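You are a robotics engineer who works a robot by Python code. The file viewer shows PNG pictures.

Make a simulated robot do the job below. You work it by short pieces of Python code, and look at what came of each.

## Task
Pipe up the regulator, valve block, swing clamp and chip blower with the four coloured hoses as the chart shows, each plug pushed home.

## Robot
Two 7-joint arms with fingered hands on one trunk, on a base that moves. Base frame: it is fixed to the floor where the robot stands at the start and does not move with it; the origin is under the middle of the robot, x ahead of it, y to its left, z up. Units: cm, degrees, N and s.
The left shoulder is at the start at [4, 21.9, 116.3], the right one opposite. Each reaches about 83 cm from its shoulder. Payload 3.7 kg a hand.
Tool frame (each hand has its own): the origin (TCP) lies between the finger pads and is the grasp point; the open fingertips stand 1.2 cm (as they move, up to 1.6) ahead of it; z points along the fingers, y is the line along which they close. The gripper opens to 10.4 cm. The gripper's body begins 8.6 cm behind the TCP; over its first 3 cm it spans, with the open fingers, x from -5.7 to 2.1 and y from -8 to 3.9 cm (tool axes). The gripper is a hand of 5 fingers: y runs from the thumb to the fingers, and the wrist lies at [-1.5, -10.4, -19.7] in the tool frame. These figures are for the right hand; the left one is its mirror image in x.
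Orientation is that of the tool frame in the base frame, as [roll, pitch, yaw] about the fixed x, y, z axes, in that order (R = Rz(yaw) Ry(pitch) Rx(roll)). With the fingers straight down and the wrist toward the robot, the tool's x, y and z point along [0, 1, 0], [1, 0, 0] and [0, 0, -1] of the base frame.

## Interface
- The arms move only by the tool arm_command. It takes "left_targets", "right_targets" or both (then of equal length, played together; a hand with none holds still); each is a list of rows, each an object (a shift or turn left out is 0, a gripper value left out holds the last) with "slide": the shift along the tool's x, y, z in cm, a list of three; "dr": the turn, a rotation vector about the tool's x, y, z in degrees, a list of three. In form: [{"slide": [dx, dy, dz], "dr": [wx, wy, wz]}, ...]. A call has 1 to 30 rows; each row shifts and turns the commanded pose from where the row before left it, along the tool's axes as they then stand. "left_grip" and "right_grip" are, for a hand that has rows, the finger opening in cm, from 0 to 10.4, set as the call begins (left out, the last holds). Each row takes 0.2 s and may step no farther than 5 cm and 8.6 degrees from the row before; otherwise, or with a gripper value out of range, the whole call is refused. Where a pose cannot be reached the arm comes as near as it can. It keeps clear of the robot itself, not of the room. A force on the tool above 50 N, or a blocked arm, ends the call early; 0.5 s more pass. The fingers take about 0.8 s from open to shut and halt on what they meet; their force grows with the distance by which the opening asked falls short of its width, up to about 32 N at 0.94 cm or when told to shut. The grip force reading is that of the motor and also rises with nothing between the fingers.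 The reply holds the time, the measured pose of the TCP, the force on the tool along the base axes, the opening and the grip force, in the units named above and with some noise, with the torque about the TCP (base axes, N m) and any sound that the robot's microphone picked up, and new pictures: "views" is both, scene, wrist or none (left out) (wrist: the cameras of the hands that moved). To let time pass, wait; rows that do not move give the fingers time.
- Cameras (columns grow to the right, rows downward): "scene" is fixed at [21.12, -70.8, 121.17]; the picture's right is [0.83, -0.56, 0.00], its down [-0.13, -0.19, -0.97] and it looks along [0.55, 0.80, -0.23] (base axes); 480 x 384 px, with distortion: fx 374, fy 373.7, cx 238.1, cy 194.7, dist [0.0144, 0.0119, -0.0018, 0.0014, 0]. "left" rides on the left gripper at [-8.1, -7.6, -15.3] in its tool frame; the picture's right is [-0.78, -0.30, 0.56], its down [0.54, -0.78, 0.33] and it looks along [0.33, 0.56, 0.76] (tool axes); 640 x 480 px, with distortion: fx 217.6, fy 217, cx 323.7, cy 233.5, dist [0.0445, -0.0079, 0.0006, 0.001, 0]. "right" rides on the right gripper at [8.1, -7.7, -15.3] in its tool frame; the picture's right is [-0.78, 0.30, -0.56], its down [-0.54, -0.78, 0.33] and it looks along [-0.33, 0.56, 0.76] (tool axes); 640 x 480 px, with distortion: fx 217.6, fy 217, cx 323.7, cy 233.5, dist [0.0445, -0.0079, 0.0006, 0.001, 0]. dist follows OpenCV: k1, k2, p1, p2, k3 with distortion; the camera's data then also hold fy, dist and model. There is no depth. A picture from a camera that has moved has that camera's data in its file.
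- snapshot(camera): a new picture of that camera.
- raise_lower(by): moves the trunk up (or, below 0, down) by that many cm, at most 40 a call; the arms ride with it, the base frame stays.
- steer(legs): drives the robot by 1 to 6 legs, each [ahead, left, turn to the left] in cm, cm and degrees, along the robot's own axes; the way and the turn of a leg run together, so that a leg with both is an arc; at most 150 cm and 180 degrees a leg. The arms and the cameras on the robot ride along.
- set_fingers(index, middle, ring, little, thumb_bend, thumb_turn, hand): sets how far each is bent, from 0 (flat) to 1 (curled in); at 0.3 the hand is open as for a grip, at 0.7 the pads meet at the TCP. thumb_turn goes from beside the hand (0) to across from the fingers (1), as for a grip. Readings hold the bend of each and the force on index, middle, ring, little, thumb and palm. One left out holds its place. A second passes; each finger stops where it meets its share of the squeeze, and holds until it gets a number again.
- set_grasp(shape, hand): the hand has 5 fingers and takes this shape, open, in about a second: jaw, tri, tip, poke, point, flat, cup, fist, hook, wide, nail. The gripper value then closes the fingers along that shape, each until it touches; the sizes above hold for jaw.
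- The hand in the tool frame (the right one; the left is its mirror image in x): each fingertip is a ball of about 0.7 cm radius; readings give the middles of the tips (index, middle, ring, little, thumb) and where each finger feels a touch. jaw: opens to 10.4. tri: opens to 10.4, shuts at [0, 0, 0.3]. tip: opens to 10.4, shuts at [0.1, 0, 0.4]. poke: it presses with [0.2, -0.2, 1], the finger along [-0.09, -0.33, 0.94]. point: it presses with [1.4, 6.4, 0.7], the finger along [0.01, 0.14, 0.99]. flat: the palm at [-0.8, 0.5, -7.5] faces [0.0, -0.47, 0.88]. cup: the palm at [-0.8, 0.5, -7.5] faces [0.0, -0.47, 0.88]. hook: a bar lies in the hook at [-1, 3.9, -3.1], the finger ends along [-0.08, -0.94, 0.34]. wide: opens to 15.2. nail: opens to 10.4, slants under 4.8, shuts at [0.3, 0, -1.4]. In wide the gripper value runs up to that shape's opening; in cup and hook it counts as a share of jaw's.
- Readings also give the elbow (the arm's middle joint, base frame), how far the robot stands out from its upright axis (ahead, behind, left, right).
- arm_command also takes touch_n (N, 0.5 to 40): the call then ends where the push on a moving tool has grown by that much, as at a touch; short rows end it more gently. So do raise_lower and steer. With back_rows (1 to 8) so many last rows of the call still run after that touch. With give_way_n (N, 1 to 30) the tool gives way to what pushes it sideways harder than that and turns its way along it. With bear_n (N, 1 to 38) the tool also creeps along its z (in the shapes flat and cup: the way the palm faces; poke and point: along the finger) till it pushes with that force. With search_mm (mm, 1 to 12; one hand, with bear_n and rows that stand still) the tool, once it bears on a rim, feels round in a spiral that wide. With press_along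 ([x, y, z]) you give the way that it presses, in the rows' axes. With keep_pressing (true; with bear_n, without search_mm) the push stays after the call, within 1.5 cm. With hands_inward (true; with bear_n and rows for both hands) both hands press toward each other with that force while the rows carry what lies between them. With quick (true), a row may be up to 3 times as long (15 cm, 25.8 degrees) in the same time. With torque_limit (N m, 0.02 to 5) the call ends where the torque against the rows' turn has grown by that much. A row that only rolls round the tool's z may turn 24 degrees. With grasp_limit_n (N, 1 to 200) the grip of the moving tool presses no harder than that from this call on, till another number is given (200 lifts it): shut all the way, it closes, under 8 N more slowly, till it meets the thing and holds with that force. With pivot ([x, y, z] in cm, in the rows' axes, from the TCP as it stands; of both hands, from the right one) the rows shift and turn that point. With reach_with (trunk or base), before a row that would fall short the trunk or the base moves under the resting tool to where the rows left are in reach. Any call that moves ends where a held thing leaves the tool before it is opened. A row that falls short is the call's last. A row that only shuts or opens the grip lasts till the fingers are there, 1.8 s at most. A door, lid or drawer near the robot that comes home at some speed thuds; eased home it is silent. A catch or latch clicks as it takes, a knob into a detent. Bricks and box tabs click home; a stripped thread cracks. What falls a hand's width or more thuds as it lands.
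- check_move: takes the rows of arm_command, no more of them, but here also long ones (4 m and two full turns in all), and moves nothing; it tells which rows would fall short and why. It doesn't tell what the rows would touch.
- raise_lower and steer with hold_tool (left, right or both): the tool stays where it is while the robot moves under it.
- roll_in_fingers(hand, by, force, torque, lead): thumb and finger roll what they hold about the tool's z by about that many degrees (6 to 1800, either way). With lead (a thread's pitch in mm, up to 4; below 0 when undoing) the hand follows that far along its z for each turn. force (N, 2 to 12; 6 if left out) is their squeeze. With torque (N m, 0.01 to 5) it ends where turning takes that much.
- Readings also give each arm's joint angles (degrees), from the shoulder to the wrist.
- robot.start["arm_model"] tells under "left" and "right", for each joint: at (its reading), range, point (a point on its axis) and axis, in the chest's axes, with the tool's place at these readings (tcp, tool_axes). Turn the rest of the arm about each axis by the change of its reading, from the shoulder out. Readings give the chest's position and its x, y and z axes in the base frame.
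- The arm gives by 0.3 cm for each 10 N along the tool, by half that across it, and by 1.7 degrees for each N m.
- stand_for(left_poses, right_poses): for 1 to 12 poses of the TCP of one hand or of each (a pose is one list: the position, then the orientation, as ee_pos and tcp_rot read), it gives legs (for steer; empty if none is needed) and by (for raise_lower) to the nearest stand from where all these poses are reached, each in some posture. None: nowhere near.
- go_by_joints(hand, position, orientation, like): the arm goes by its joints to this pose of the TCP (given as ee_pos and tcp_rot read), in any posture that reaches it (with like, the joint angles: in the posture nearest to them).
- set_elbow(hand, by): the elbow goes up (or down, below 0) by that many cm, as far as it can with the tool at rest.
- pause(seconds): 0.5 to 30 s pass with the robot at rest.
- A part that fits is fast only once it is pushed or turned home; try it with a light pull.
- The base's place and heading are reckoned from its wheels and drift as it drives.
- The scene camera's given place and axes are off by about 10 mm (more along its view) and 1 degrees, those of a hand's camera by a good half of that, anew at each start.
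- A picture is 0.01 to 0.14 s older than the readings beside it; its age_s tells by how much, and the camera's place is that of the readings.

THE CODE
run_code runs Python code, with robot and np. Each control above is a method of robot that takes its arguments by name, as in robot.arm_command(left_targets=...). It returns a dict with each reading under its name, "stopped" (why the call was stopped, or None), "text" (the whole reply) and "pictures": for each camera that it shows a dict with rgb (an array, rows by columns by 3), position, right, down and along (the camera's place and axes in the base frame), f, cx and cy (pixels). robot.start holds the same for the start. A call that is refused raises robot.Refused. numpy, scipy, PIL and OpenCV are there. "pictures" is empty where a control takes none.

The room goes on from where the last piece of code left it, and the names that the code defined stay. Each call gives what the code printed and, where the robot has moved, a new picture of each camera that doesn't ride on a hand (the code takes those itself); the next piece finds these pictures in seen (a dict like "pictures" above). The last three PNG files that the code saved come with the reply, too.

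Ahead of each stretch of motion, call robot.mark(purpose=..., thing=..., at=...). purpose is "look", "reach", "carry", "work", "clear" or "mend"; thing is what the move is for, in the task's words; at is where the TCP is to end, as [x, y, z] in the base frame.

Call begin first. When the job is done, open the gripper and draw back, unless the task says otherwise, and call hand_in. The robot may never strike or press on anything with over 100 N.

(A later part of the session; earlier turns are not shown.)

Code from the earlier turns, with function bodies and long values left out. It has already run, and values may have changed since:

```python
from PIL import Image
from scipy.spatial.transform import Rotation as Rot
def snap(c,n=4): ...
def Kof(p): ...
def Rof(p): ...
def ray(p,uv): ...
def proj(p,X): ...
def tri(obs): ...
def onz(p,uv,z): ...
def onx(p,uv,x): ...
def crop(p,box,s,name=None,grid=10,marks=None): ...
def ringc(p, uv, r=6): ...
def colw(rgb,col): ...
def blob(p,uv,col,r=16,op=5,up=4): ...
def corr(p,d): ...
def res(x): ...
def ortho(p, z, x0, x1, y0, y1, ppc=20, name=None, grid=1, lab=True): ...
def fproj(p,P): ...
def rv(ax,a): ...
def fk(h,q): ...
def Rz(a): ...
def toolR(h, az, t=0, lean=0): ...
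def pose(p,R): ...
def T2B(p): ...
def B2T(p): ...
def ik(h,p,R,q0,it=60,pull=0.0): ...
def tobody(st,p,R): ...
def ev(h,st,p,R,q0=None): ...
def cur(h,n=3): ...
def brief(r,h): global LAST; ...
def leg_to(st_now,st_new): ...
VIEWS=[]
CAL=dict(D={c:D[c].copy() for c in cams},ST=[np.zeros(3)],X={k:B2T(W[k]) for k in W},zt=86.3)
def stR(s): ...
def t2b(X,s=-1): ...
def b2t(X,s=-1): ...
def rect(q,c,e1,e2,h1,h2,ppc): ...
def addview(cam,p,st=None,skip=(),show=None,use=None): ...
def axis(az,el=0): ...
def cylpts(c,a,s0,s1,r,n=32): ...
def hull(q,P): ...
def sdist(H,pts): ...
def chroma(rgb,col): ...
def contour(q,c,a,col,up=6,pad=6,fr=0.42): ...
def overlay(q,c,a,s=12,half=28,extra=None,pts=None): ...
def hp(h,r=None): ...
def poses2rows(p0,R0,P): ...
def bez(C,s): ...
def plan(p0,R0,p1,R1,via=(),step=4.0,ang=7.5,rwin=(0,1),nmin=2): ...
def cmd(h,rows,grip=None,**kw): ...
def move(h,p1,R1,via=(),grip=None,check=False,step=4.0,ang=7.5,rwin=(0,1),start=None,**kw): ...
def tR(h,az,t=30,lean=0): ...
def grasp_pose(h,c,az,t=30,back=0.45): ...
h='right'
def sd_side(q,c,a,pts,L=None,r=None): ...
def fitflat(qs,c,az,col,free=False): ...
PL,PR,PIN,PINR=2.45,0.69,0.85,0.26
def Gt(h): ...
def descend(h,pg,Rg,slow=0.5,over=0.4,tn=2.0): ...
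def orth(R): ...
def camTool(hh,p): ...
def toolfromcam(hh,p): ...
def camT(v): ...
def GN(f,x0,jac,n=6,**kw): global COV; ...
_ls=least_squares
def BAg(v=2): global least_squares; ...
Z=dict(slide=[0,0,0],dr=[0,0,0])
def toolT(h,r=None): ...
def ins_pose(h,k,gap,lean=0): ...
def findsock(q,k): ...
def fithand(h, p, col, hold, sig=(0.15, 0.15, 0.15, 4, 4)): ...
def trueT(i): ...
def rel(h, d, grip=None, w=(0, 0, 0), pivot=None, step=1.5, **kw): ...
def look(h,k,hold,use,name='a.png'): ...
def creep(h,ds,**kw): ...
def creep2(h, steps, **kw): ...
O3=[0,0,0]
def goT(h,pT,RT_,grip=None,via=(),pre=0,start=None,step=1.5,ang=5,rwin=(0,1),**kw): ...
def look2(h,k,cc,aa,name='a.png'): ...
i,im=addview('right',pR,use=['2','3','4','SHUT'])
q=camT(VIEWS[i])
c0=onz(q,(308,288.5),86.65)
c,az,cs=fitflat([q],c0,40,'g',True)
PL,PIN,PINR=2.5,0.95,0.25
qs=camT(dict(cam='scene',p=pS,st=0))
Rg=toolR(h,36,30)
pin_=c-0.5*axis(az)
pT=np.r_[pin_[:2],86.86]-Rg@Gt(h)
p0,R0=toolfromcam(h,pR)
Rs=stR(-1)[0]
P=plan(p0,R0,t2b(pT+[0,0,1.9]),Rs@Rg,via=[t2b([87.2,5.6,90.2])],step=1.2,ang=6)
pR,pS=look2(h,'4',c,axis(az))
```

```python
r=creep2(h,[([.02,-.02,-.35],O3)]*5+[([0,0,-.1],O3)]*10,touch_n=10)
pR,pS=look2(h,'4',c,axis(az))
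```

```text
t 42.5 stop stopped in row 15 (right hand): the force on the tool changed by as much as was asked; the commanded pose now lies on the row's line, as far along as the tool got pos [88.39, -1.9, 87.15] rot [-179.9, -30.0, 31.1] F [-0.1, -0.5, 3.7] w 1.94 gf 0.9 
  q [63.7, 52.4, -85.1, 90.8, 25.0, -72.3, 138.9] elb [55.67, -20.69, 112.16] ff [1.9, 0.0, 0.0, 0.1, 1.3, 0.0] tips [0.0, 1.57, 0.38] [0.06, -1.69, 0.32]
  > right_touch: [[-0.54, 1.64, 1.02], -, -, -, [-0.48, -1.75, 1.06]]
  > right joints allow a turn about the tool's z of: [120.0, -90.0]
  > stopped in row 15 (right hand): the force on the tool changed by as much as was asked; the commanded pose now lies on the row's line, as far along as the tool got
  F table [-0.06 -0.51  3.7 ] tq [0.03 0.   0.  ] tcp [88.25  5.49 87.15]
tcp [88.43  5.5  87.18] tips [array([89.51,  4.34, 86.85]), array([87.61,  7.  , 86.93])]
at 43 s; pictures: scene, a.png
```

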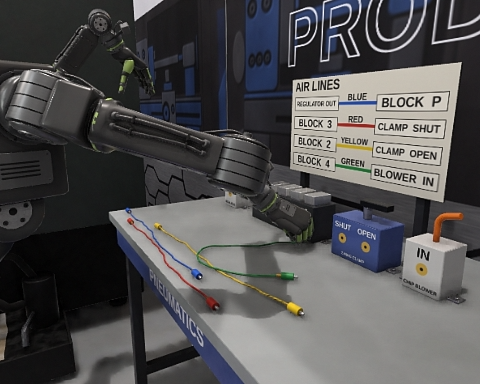

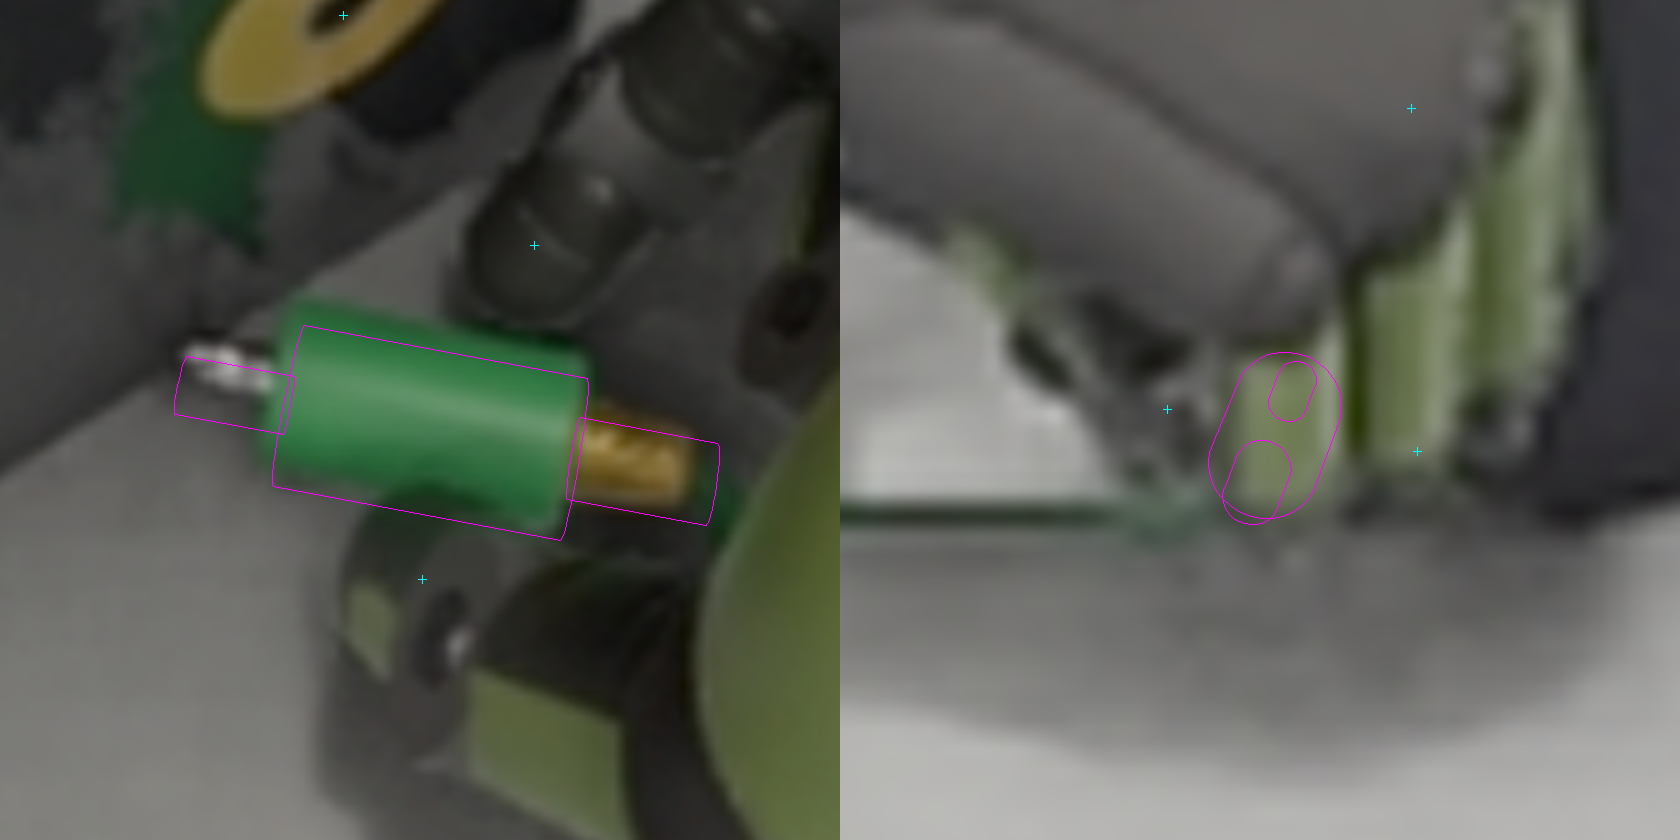

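```python
r=creep2(h,[([0,0,-.22],O3)])
r=cmd(h,[Z],grip=0.25,grasp_limit_n=18)
pR,pS=look2(h,'4',c,axis(az)); pG=pR
```

```text
t 43.0 stop None pos [88.34, -1.89, 87.11] rot [179.9, -30.1, 31.3] F [0.4, 0.2, 7.2] w 2.12 gf 0.7 
  q [63.5, 52.4, -85.1, 90.9, 24.7, -72.4, 139.2] elb [55.46, -20.53, 112.23] ff [3.3, 0.0, 0.0, 0.1, 3.0, 0.1] tips [0.12, 1.59, 0.4] [0.09, -1.56, 0.21]
  > right_touch: [[-0.52, 1.59, 1.09], -, -, -, [-0.37, -1.78, 1.08]]
  > right joints allow a turn about the tool's z of: [120.0, -90.0]
  F table [0.38 0.23 7.2 ] tq [ 0.   -0.03  0.02] tcp [88.2   5.5  87.11]
t 43.9 stop None pos [88.21, -1.92, 87.08] rot [-180.0, -30.0, 31.4] F [-0.9, 1.1, 6.1] w 1.4 gf 18.2 
  q [63.5, 52.3, -85.1, 90.9, 24.8, -72.2, 139.2] elb [55.46, -20.53, 112.23] ff [12.9, 0.0, 0.0, 0.1, 18.3, 0.1] tips [0.61, 1.16, 0.28] [0.22, -1.23, 0.23]
  > left_mean force: [0.1, -0.09, -0.23]
  > right_mean force: [-0.83, 0.12, 5.8]
  > right_touch: [[0.52, 0.68, 0.38], -, -, -, [0.11, -0.86, 0.61]]
  > right joints allow a turn about the tool's z of: [120.0, -90.0]
tcp [88.31  5.6  87.01] tips [array([89.54,  5.05, 87.08]), array([87.84,  6.77, 86.93])]
at 44 s; pictures: scene, a.png
```

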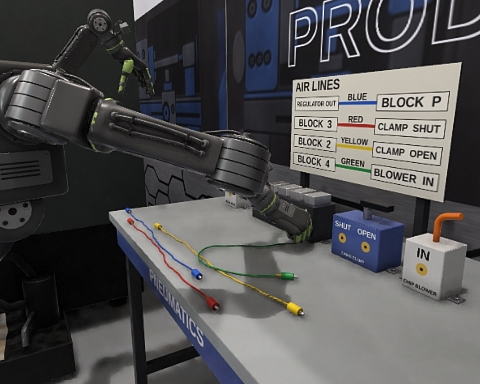

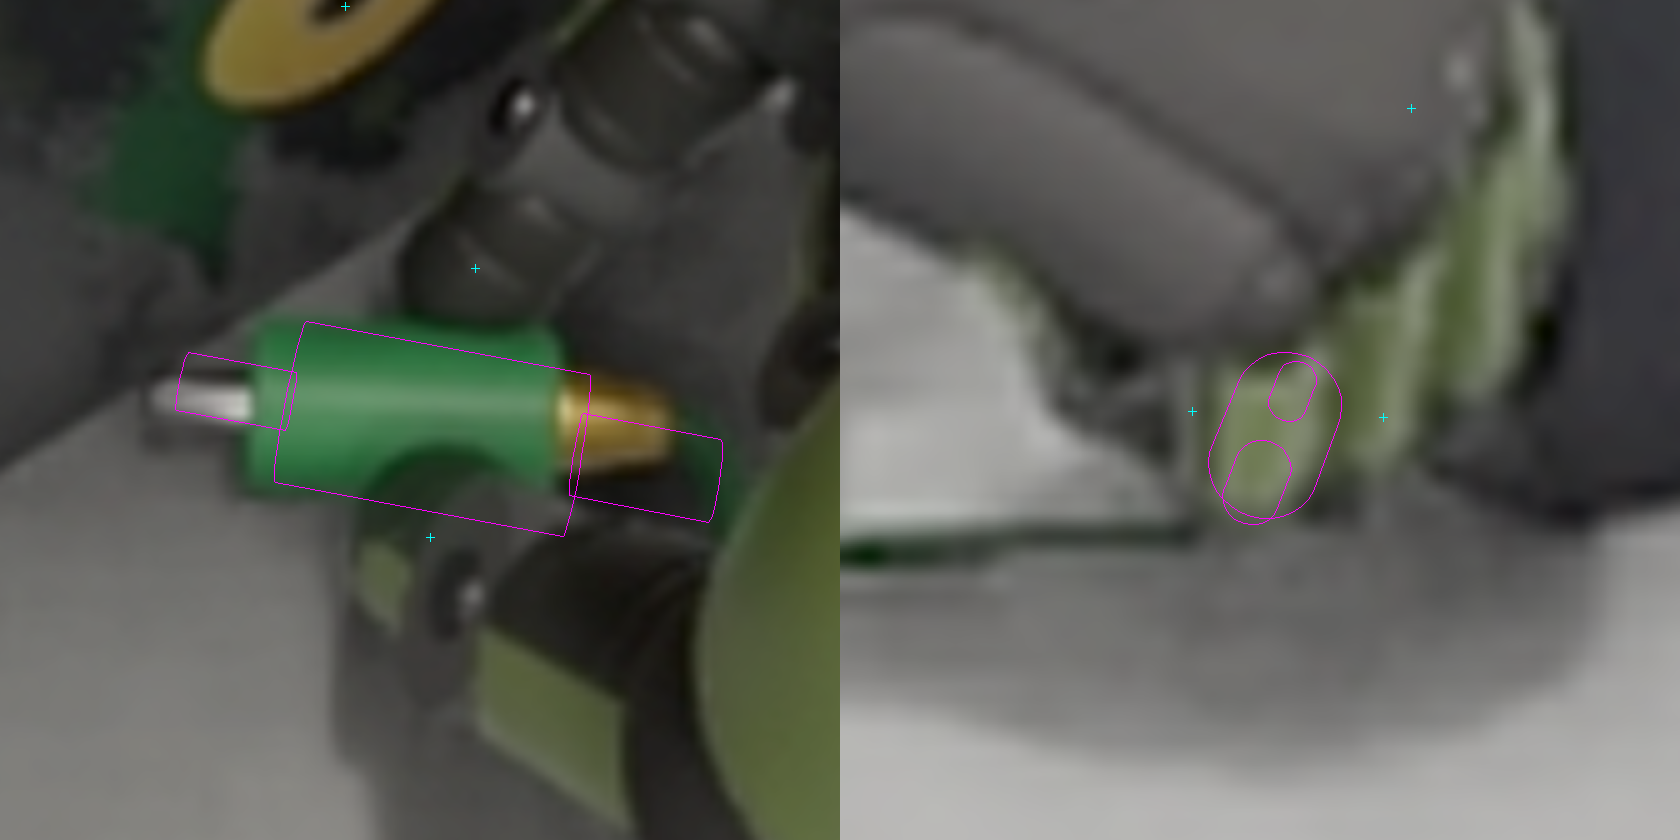

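```python
r=creep2(h,[([0,0,.25],O3),([0,0,.25],O3)],grip=2.2)
pR=snap(h,5); i,im=addview('right',pR,use=['2','3','4']); BAg(1); q=camT(VIEWS[i])
c,az,cs=fitflat([q],c,50,'g'); print(c,az,trueT(i)[0])
Image.fromarray(overlay(q,c,axis(az),12,40,pts=cs[0])).save('a.png')
```

```text
t 44.9 stop None pos [88.3, -2.02, 87.46] rot [-179.9, -29.9, 31.1] F [0.3, -0.1, 0.3] w 2.31 gf 0.1 
  q [63.6, 52.7, -84.9, 91.5, 25.0, -72.8, 138.8] elb [55.69, -20.83, 112.23] ff [0.0, 0.0, 0.0, 0.0, 0.1, 0.0] tips [0.58, 1.52, 0.38] [0.14, -1.65, 0.24]
  > right joints allow a turn about the tool's z of: [120.0, -360.0]
  F table [ 0.31 -0.07  0.3 ] tq [ 0.01 -0.02 -0.01] tcp [88.17  5.37 87.46]
right 10 {'2': 1.19, '3': 1.2, '4': 1.21}
cost 19.8 {'scene': array([ 0.21,  0.16,  0.49, -0.04, -0.18, -0.08]), 'left': array([ 0.52, -0.01,  0.97,  0.05, -0.19, -0.1 ]), 'right': array([-0.24, -0.16, -0.  , -0.15,  0.4 , -0.32])} ST [ 0.03 -0.2  -0.06] zt 85.99 zs 90.81
  v 10 right [ 0.01  0.08 -0.03  0.01  0.01  0.06] 2(0.0,0.1) 3(-0.1,-0.0) 4(0.0,-0.0)
   L,r [2.51 0.7 ]
[88.91  6.17 86.68] 50.5315273943729 [88.18  5.46 87.22]
at 45 s; pictures: scene, a.png
```

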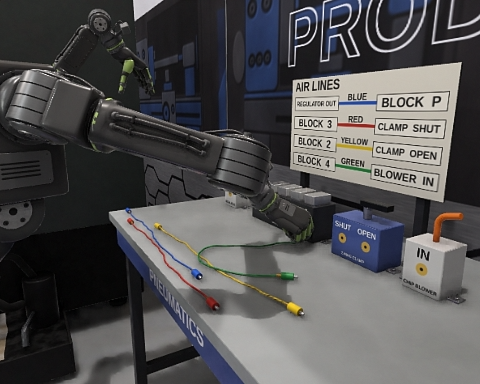

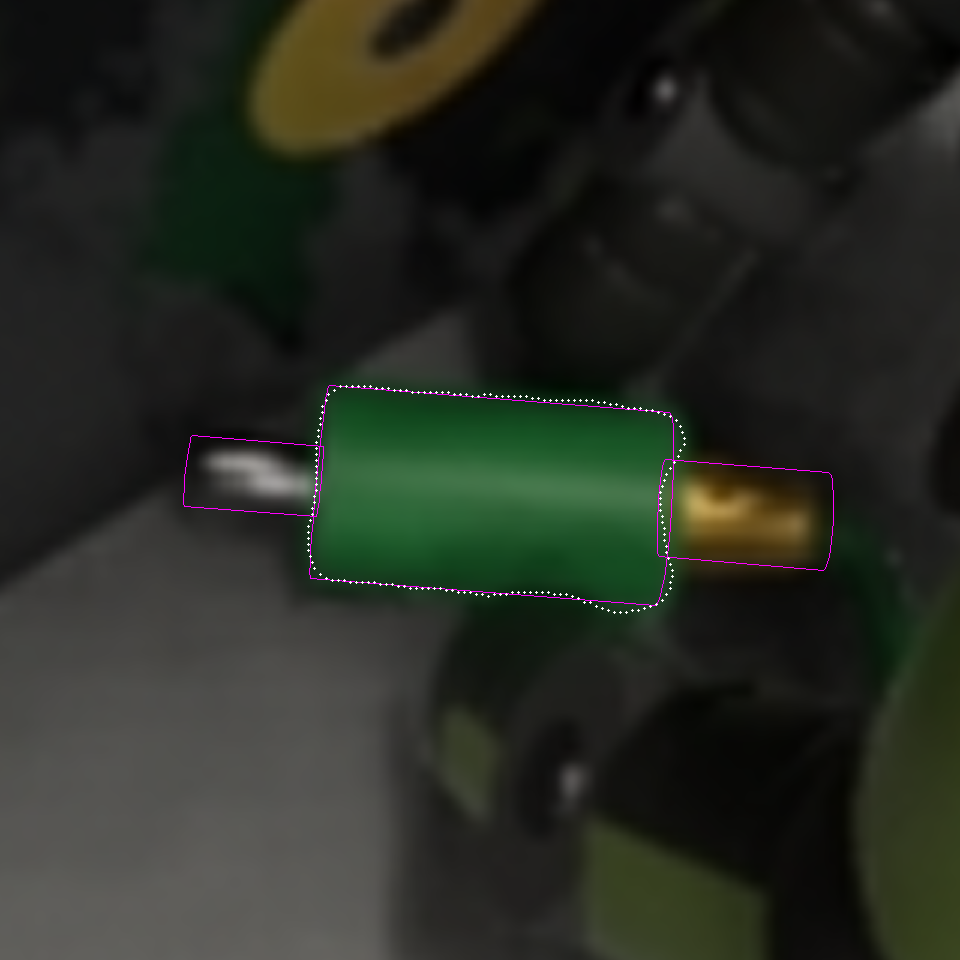

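```python
def tipview(h,p,tips,name=None,s=9):
    q=camTool(h,p); q['rgb']=(255*(p['rgb']/255.)**.55).astype(np.uint8)
    box=(285,225,385,325) if h=='right' else (262,225,362,325)
    return crop(q,box,s,name,marks=[fproj(q,np.array(t))[0] for t in tips])
print(r['text'])
Image.fromarray(np.hstack([tipview(h,pR,[r['right_fingertips'][0],r['right_fingertips'][4]]),tipview(h,VIEWS[9]['p'],[[0.1,1.95,0.55],[0.04,-2.17,0.32]])])).save('a.png')
```

```text
t: 44.9
left_ee_pos: [67.21, 54.92, 126.47]
left_tcp_rot: [-179.9, 0.0, 105.1]
left_force: [0.1, 0.2, -1.1]
left_wrist_torque: [0.01, 0.0, 0.01]
left_gripper_width: 10.36
left_grasp_force: 0.0
left_shape: jaw
left_bend: [0.3, 0.3, 0.3, 0.3, 0.3, 0.97]
left_finger forces: [0.1, 0.1, 0.0, 0.0, 0.0, 0.0]
left_fingertips: [[-0.58, 5.84, 0.36], [1.13, 5.96, 0.33], [2.77, 5.96, -0.08], [4.26, 5.68, -1.85], [0.01, -5.92, 0.19]]
left_joint angles: [94.6, 38.3, -45.3, 88.5, 62.7, -110.2, 35.3]
left_elbow: [39.64, 64.14, 124.53]
right_ee_pos: [88.3, -2.02, 87.46]
right_tcp_rot: [-179.9, -29.9, 31.1]
right_force: [0.3, -0.1, 0.3]
right_wrist_torque: [0.01, -0.02, -0.01]
right_gripper_width: 2.31
right_grasp_force: 0.1
right_shape: tip
right_bend: [0.64, 0.97, 0.99, 1.0, 0.62, 1.0]
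right_finger forces: [0.0, 0.0, 0.0, 0.0, 0.1, 0.0]
right_fingertips: [[0.58, 1.52, 0.38], [-0.85, -0.38, -5.28], [-2.41, -0.68, -6.07], [-3.7, -0.81, -6.73], [0.14, -1.65, 0.24]]
right_joint angles: [63.6, 52.7, -84.9, 91.5, 25.0, -72.8, 138.8]
right_elbow: [55.69, -20.83, 112.23]
right joints allow a turn about the tool's z of: [120.0, -360.0]
trunk travel left (down, up): [-45.0, 2.2]
robot x, y, heading: [21.7, 17.76, 15.1]
stands out: [61.4, 30.6, 48.4, 52.8]
chest position: [22.02, 17.48, 121.08]
chest axes: [[0.9654, 0.2609, -0.0027], [-0.2609, 0.9654, 0.0003], [0.0027, 0.0005, 1.0]]
at 45 s; pictures: a.png
```

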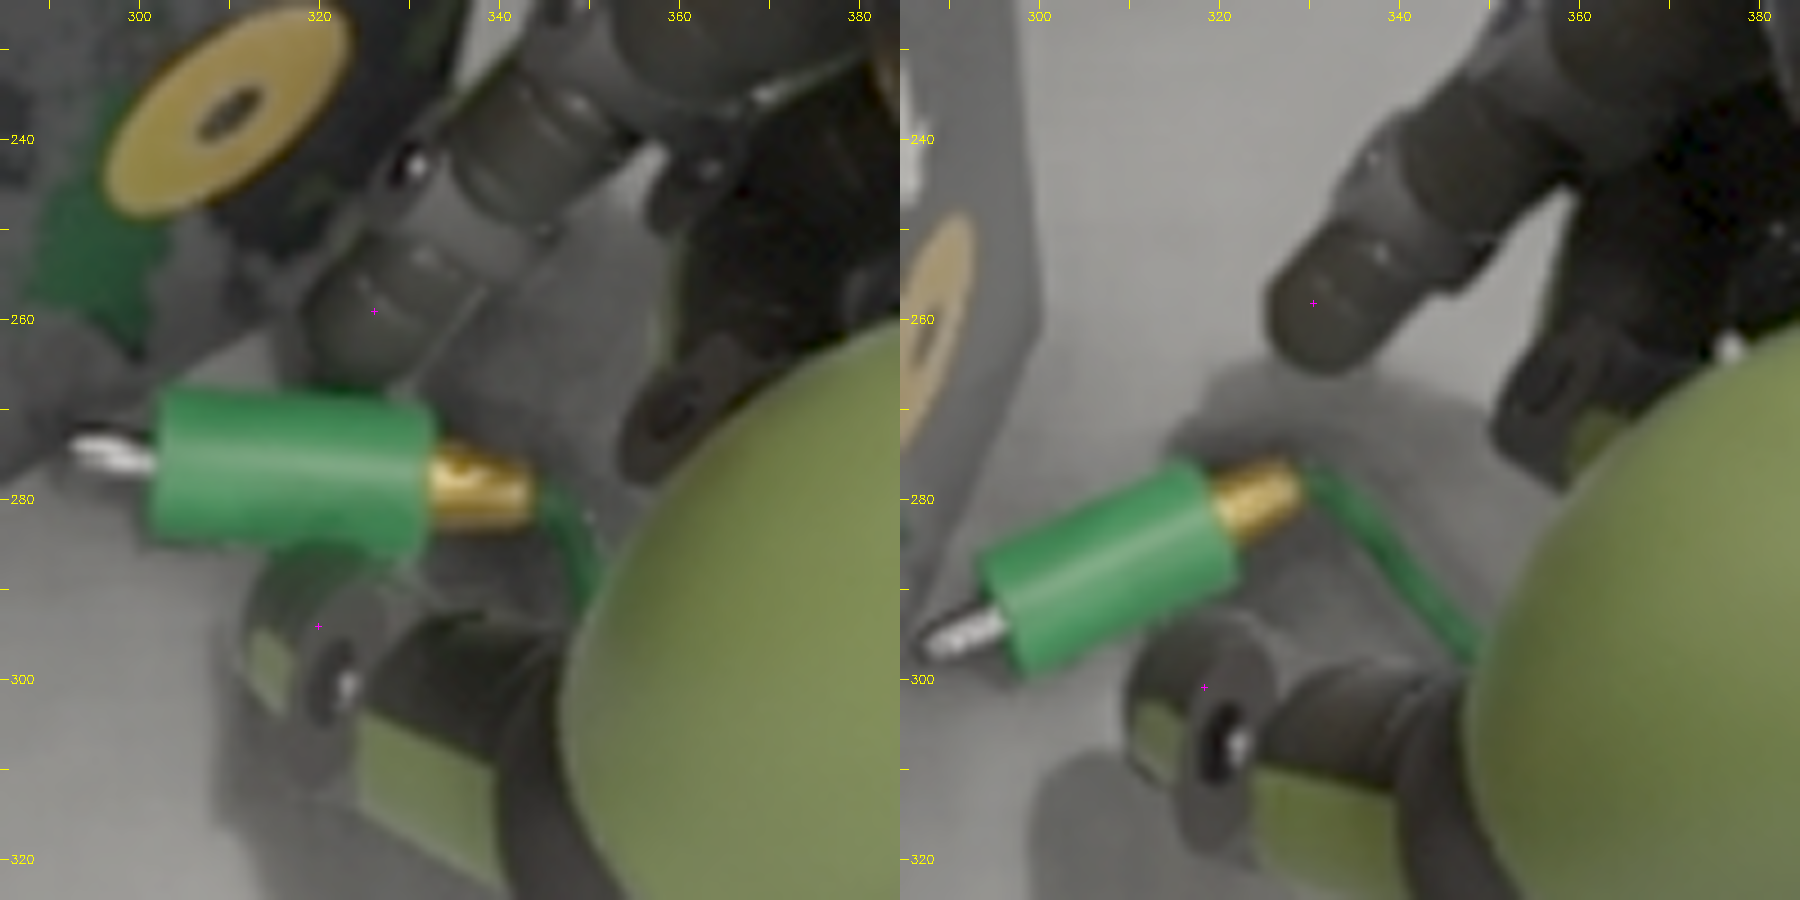

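```python
Rg=toolR(h,48,30); pin_=c-(PL/2+.7)*axis(az); pT=np.r_[pin_[:2],86.86]-Rg@Gt(h); print(pT)
robot.mark(purpose='mend',thing='green hose plug',at=[float(v) for v in t2b(pT)])
r=goT(h,pT+[0,0,1.3],Rg,grip=3.2,via=[[88.0,5.25,88.4]],step=1.0,ang=5,touch_n=5)
pR=snap(h,5); tipview(h,pR,[r['right_fingertips'][0],r['right_fingertips'][4]],'a.png'); print(r['right_bend'],r['right_fingertips'])
```

```text
[87.54  4.52 87.21]
t 46.4 stop None pos [87.68, -2.69, 88.26] rot [-179.7, -29.8, 43.6] F [0.0, 0.1, -0.4] w 3.28 gf 0.1 
  q [63.7, 59.7, -84.9, 95.2, 26.5, -60.9, 128.6] elb [53.7, -23.93, 113.42] ff [0.0, 0.0, 0.1, 0.0, 0.1, 0.1] tips [-0.01, 2.35, 0.43] [-0.02, -2.38, 0.28]
  > right joints allow a turn about the tool's z of: [110.0, -360.0]
  F table [-0.01  0.1  -0.4 ] tcp [87.58  4.63 88.26] aim [87.54  4.52 88.51]
[0.57, 0.93, 0.95, 0.97, 0.58, 1.0] [[-0.01, 2.35, 0.43], [-0.82, -0.38, -4.78], [-2.47, -0.71, -5.69], [-3.58, -0.77, -6.2], [-0.02, -2.38, 0.28]]
at 46 s; pictures: scene, a.png
```

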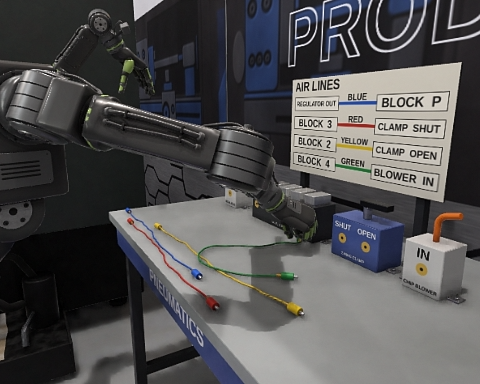

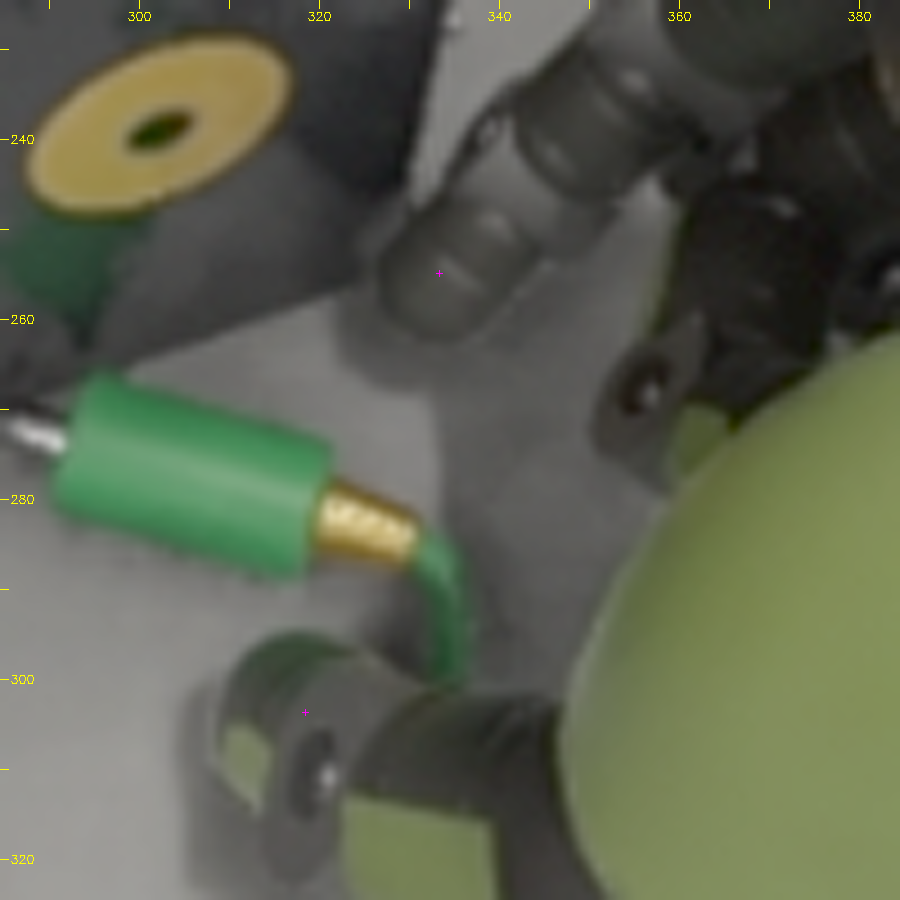

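```python
i,im=addview('right',pR,use=['2','3','4']); BAg(1); q=camT(VIEWS[i])
c,az,cs=fitflat([q],c,50,'g'); p,R=trueT(i); print(c,az,p)
pin_=c-(PL/2+.62)*axis(az); d=np.r_[pin_[:2],86.86]-(p+R@Gt(h)); print(d)
n=int(round((-d[2]-.35)/.3))
r=creep2(h,[([d[0]/n,d[1]/n,(d[2]+.35)/n],O3)]*n+[([0,0,-.1],O3)]*8,touch_n=3,grip=1.7)
pR=snap(h,5); a=tipview(h,pR,[r['right_fingertips'][0],r['right_fingertips'][4]]); pO=pR
r=cmd(h,[Z],grip=0.0,grasp_limit_n=7)
pR=snap(h,5); b=tipview(h,pR,[r['right_fingertips'][0],r['right_fingertips'][4]]); Image.fromarray(np.hstack([a,b])).save('a.png')
```

```text
right 11 {'2': 1.21, '3': 1.22, '4': 1.22}
cost 22.6 {'scene': array([ 0.25,  0.16,  0.48, -0.05, -0.16, -0.07]), 'left': array([ 0.54, -0.  ,  0.97,  0.05, -0.18, -0.08]), 'right': array([-0.24, -0.14,  0.01, -0.16,  0.39, -0.29])} ST [ 0.02 -0.19 -0.04] zt 86.00 zs 90.82
  v 11 right [ 0.04  0.06  0.14  0.01 -0.06  0.03] 2(0.1,0.0) 3(-0.1,0.0) 4(-0.0,-0.0)
   L,r [2.5  0.69]
[88.89  6.15 86.69] 50.314195678027424 [87.65  4.63 88.31]
[-0.09 -0.06 -1.11]
t 49.0 stop stopped in row 10 (right hand): the force on the tool changed by as much as was asked; the commanded pose now lies on the row's line, as far along as the tool got pos [87.55, -2.66, 87.38] rot [-179.6, -29.9, 43.5] F [-1.4, -0.5, 3.0] w 1.41 gf 0.1 
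  q [62.4, 59.0, -84.8, 94.3, 25.3, -60.1, 129.5] elb [53.43, -23.83, 113.12] ff [0.1, 0.0, 0.1, 0.0, 2.7, 0.0] tips [0.04, 1.49, 0.42] [0.04, -1.6, 0.45]
  > right_touch: [-, -, -, -, [-0.48, -1.84, 1.21]]
  > right joints allow a turn about the tool's z of: [110.0, -180.0]
  > stopped in row 10 (right hand): the force on the tool changed by as much as was asked; the commanded pose now lies on the row's line, as far along as the tool got
  F table [-1.35 -0.61  3.  ] tq [0.03 0.05 0.01] tcp [87.45  4.64 87.38]
t 49.9 stop None pos [87.55, -2.67, 87.35] rot [-179.8, -29.9, 43.5] F [0.2, 0.5, 1.9] w 0.12 gf 5.8 
  q [62.4, 59.0, -84.8, 94.3, 25.3, -60.2, 129.5] elb [53.43, -23.83, 113.12] ff [2.9, 0.0, 0.1, 0.0, 4.1, 0.0] tips [0.12, 0.83, 0.39] [0.18, -0.89, 0.33]
  > left_mean force: [-0.16, -0.3, 0.21]
  > right_mean force: [-0.59, -0.19, 2.52]
  > right_touch: [[0.04, 0.41, 0.7], -, -, -, [-0.16, -0.55, 0.79]]
  > right joints allow a turn about the tool's z of: [110.0, -180.0]
at 50 s; pictures: scene, a.png
```

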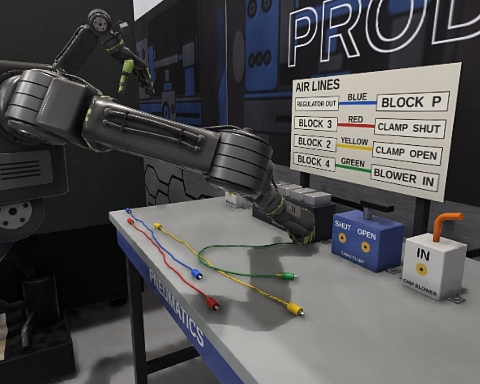

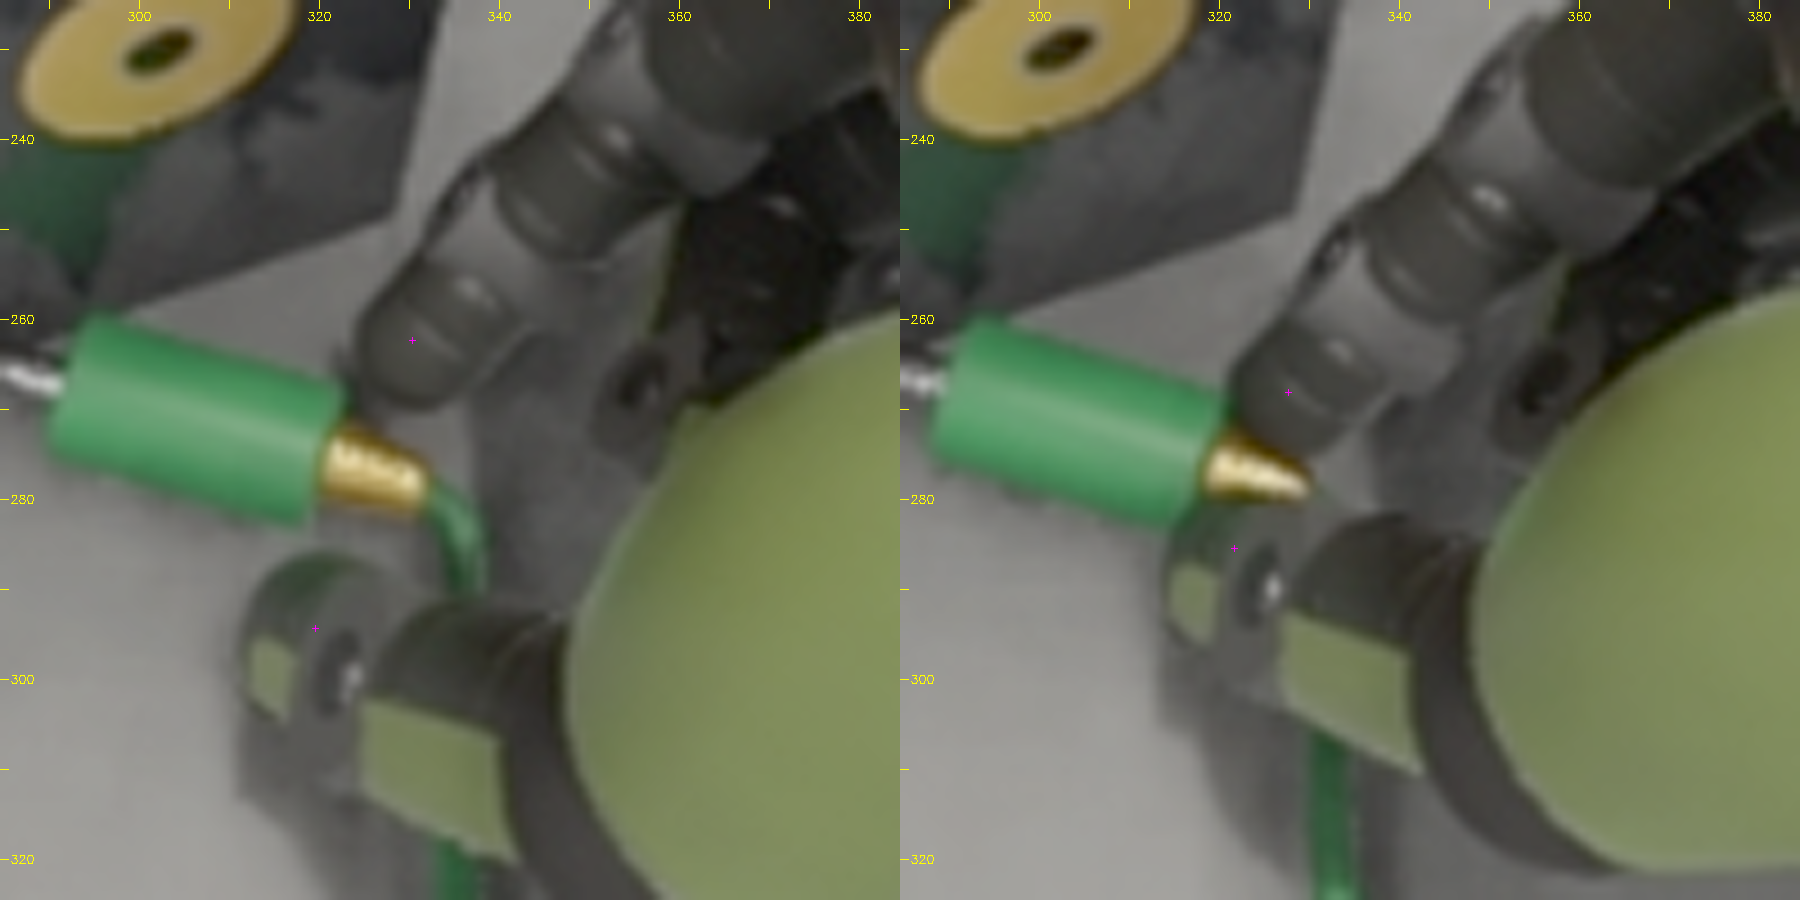

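```python
r=creep2(h,[(O3,O3),([0,0,-.2],O3),([0,0,-.17],O3)],grip=1.1)
r=cmd(h,[Z],grip=0.0,grasp_limit_n=7.5)
pR=snap(h,5); a=tipview(h,pR,[r['right_fingertips'][0],r['right_fingertips'][4]],'a.png'); pG=pR
```

```text
t 51.4 stop None pos [87.81, -2.88, 87.06] rot [-179.9, -30.0, 43.6] F [-0.3, 0.1, 3.3] w 1.24 gf 6.4 
  q [62.1, 59.0, -84.7, 93.9, 25.0, -59.7, 129.6] elb [53.31, -23.77, 113.04] ff [0.5, 0.0, 0.0, 0.0, 3.7, 0.0] tips [0.11, 1.02, 0.28] [0.2, -1.18, 0.21]
  > right_touch: [[-0.43, 1.09, 1.04], -, -, -, [-0.35, -1.28, 1.07]]
  > right joints allow a turn about the tool's z of: [110.0, -180.0]
  F table [-0.31  0.08  3.3 ] tq [0.06 0.03 0.01] tcp [87.73  4.44 87.06]
t 52.1 stop None pos [87.69, -2.75, 87.07] rot [-179.8, -30.0, 43.6] F [-0.2, 0.4, 4.2] w 1.08 gf 7.3 
  q [62.0, 58.9, -84.7, 93.9, 25.0, -59.8, 129.7] elb [53.31, -23.77, 113.04] ff [3.7, 0.1, 0.0, 0.0, 8.0, 0.0] tips [0.03, 0.81, 0.33] [0.18, -0.98, 0.23]
  > left_mean force: [-0.14, -0.15, -0.1]
  > right_mean force: [-1.29, 0.89, 4.55]
  > right_touch: [[0.05, 0.26, 0.38], -, -, -, [-0.04, -0.69, 0.69]]
  > right joints allow a turn about the tool's z of: [110.0, -180.0]
at 52 s; pictures: scene, a.png
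```

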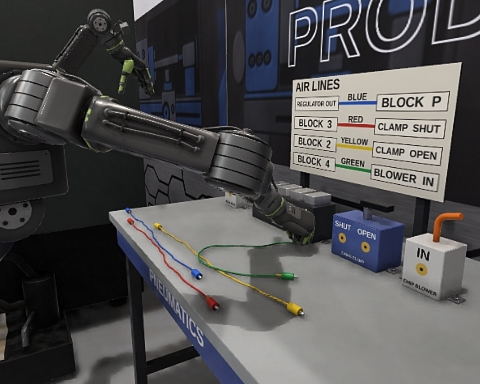

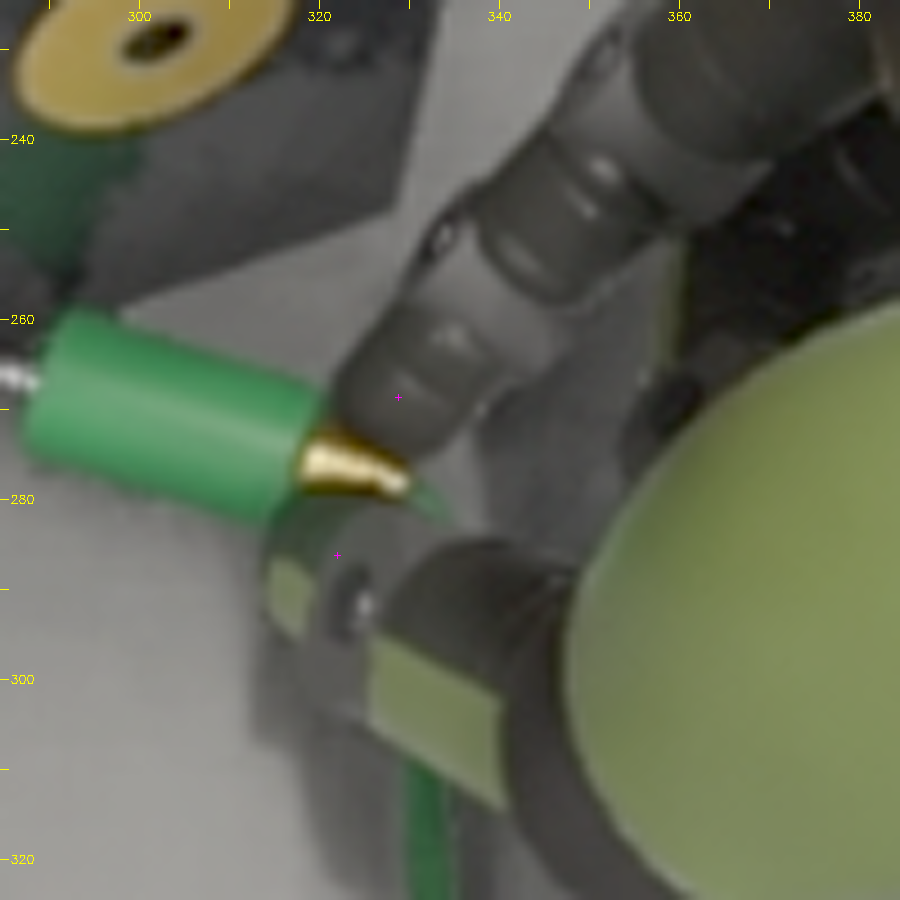

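```python
a0=np.array([np.cos(np.radians(30)),0,.5]); dn=np.array([-.5,0,np.cos(np.radians(30))])
HOLD=dict(c=np.array([.1,-.08,.3])+a0*1.95+dn*.15,a=a0)
def insT(h,k,gap,hold,t=30,lean=0):
    R=toolR(h,0,t,lean); a=R@hold['a']; w=np.cross(a,[1,0,0]); s=np.linalg.norm(w)
    if s>1e-6: R=Rot.from_rotvec(w/s*np.arcsin(s)).as_matrix()@R
    return CAL['X'][k]-[gap,0,0]-R@(hold['c']+(PL/2+PIN)*hold['a']),R
pT,RT_=insT(h,'4',2.5,HOLD); print(pT)
robot.mark(purpose='mend',thing='green hose plug to block 4',at=[float(v) for v in t2b(pT)])
p=toolT(h)[0]
r=goT(h,pT,RT_,via=[p+[-.6,-.3,2.5],[83.5,5,91.3]],pre=1,step=1.2,ang=6,rwin=(.2,1),grasp_limit_n=14)
i,pR,pS=look(h,'4',HOLD,['2','3','4','SHUT'])
tipview(h,pR,[r['right_fingertips'][0],r['right_fingertips'][4]],'b.png')
```

```text
[83.63  5.85 91.18]
t 55.2 stop None pos [83.65, -1.2, 90.9] rot [179.7, -30.2, -5.0] F [0.0, 0.2, 0.2] w 0.62 gf 5.5 
  q [63.0, 40.3, -76.5, 90.0, 29.8, -110.9, 162.5] elb [58.08, -15.13, 110.37] ff [2.9, 0.1, 0.0, 0.1, 2.8, 0.0] tips [0.26, 0.78, 0.26] [0.07, -0.78, 0.19]
  > right_touch: [[-0.06, 0.35, 0.47], -, -, -, [-0.02, -0.29, 0.51]]
  > right joints allow a turn about the tool's z of: [20.0, -160.0]
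  F table [-0.02  0.2   0.2 ] tcp [83.44  5.77 90.9 ] aim [83.63  5.85 91.18]
right 12 {'2': 1.21, '3': 1.22, '4': 1.23, 'SHUT': 1.28}
cost 22.9 {'scene': array([ 0.25,  0.16,  0.49, -0.05, -0.15, -0.06]), 'left': array([ 0.54,  0.  ,  0.96,  0.06, -0.18, -0.08]), 'right': array([-0.23, -0.13,  0.01, -0.17,  0.39, -0.29])} ST [ 0.01 -0.19 -0.04] zt 86.00 zs 90.82
  v 12 right [ 0.    0.03 -0.01 -0.02  0.01  0.04] 2(0.0,0.0) 3(-0.0,0.0) 4(-0.0,-0.0) SHUT(-0.0,-0.0)
tcp [83.51  5.77 90.81] tip-socket [-2.62 -0.12 -0.35] axis [ 1.   -0.01  0.01]
at 55 s; pictures: scene, a.png, b.png
```

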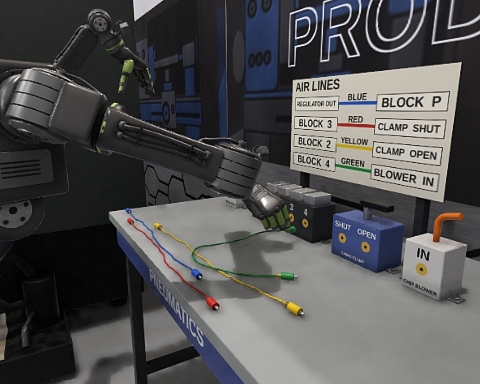

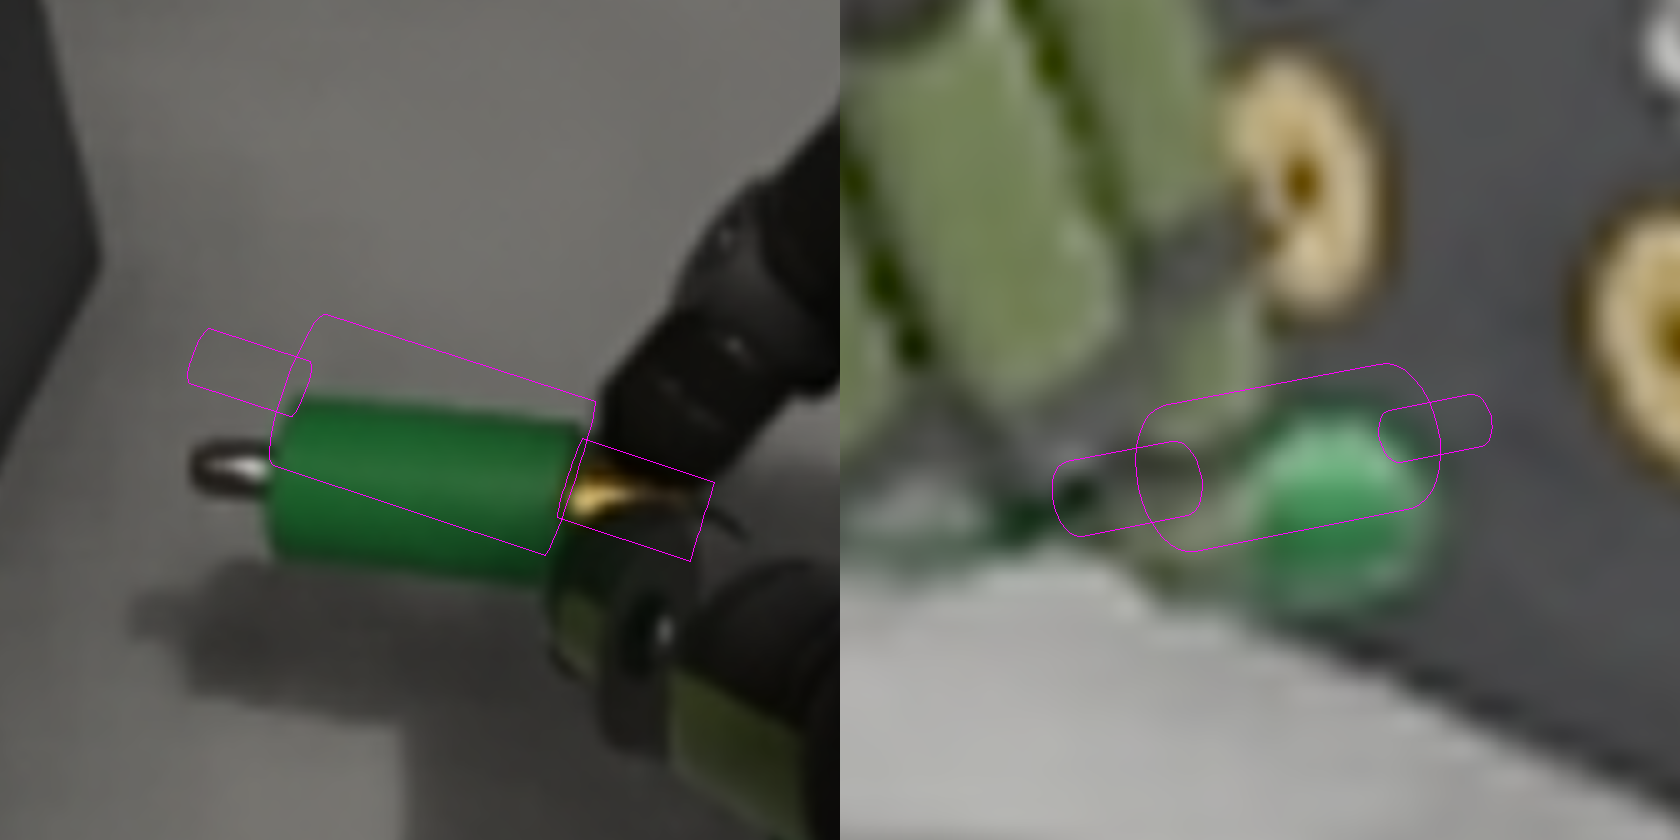

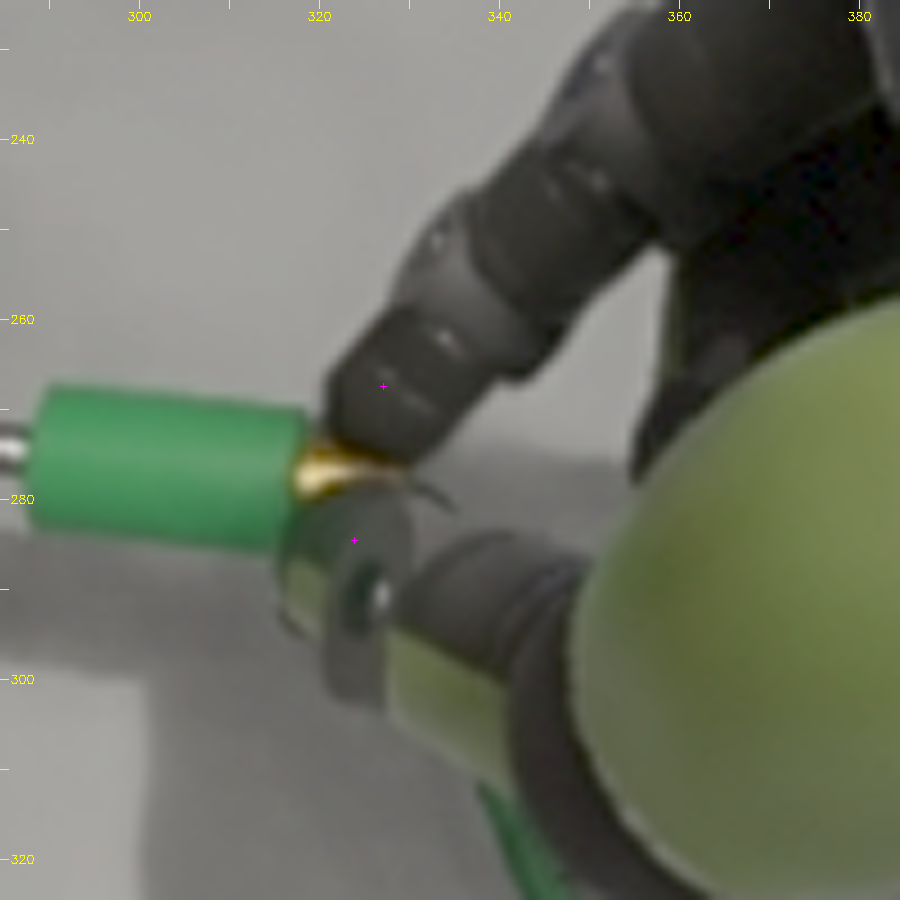

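```python
def contour2(q,c,a,col,fr=.5,gam=1.0):
    return contour(q,c,a,col,fr=fr)
def fit2(qs,c0,az0,el0,col,ws=None,fr=(.5,.5),prior=None):
    # free plug pose (table frame) from several pictures; points inside the outline (hidden edges) count little
    x0=np.r_[c0,az0,el0]; x=x0.copy(); ws=ws or [1]*len(qs); bd=np.array([1.5,1.5,1.5,35,35])
    for it in range(3):
        cs=[contour(q,x[:3],axis(x[3],x[4]),col,fr=f_) for q,f_ in zip(qs,fr)]
        for sc in ([1.0,.5] if it==0 else [.45]):
          for rep in range(3):
            def raw(x): return [sdist(hull(q,cylpts(x[:3],axis(x[3],x[4]),-PL/2,PL/2,PR)),p) if j>0 else sd_side(q,x[:3],axis(x[3],x[4]),p) for j,(q,p) in enumerate(zip(qs,cs))]
            wt=[w*np.where(e<0,1/(1+(e/sc)**2),1/np.sqrt(1+(e/(1.5*sc))**2)) for e,w in zip(raw(x),ws)]
            def f(x): return np.concatenate([e*w for e,w in zip(raw(x),wt)]+[(x-x0)/[2,2,2,30,30]]+([prior(x)] if prior else []))
            def jac(x):
                st=np.array([.01,.01,.01,.3,.3]); return np.array([(f(x+d)-f(x-d))/(2*s) for d,s in zip(np.diag(st),st)]).T
            x=_ls(f,x,jac,x_scale=[1,1,1,30,30],bounds=(x0-bd,x0+bd),max_nfev=8).x
    return x[:3],x[3],x[4],cs
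def show2(qs,c,a,cs,X,name='a.png'):
    g=lambda q,e:dict(q,rgb=(255*(q['rgb']/255.)**e).astype(np.uint8))
    Image.fromarray(np.hstack([overlay(g(qs[0],.7),c,a,12,35,extra=[X],pts=cs[0]),overlay(g(qs[1],.6),c,a,28,15,extra=[X],pts=cs[1])])).save(name)
qs=[camT(VIEWS[i]),camT(dict(cam='scene',p=pS,st=0))]; p,R=trueT(i)
c,az,el,cs=fit2(qs,p+R@HOLD['c']+[0,.3,-.5],7,-12,'g',ws=[1,2]); print(c,az,el,'tip-sock',c+axis(az,el)*(PL/2+PIN)-CAL['X']['4'])
print('ferrule in tool',R.T@(c-1.9*axis(az,el)-p))
show2(qs,c,axis(az,el),cs,CAL['X']['4'])
```

```text
[85.73  6.06 89.78] 9.984705555618161 -0.4208394259713855 tip-sock [-2.62  0.51 -1.06]
ferrule in tool [-0.21  0.03  1.05]
at 55 s; pictures: a.png
```

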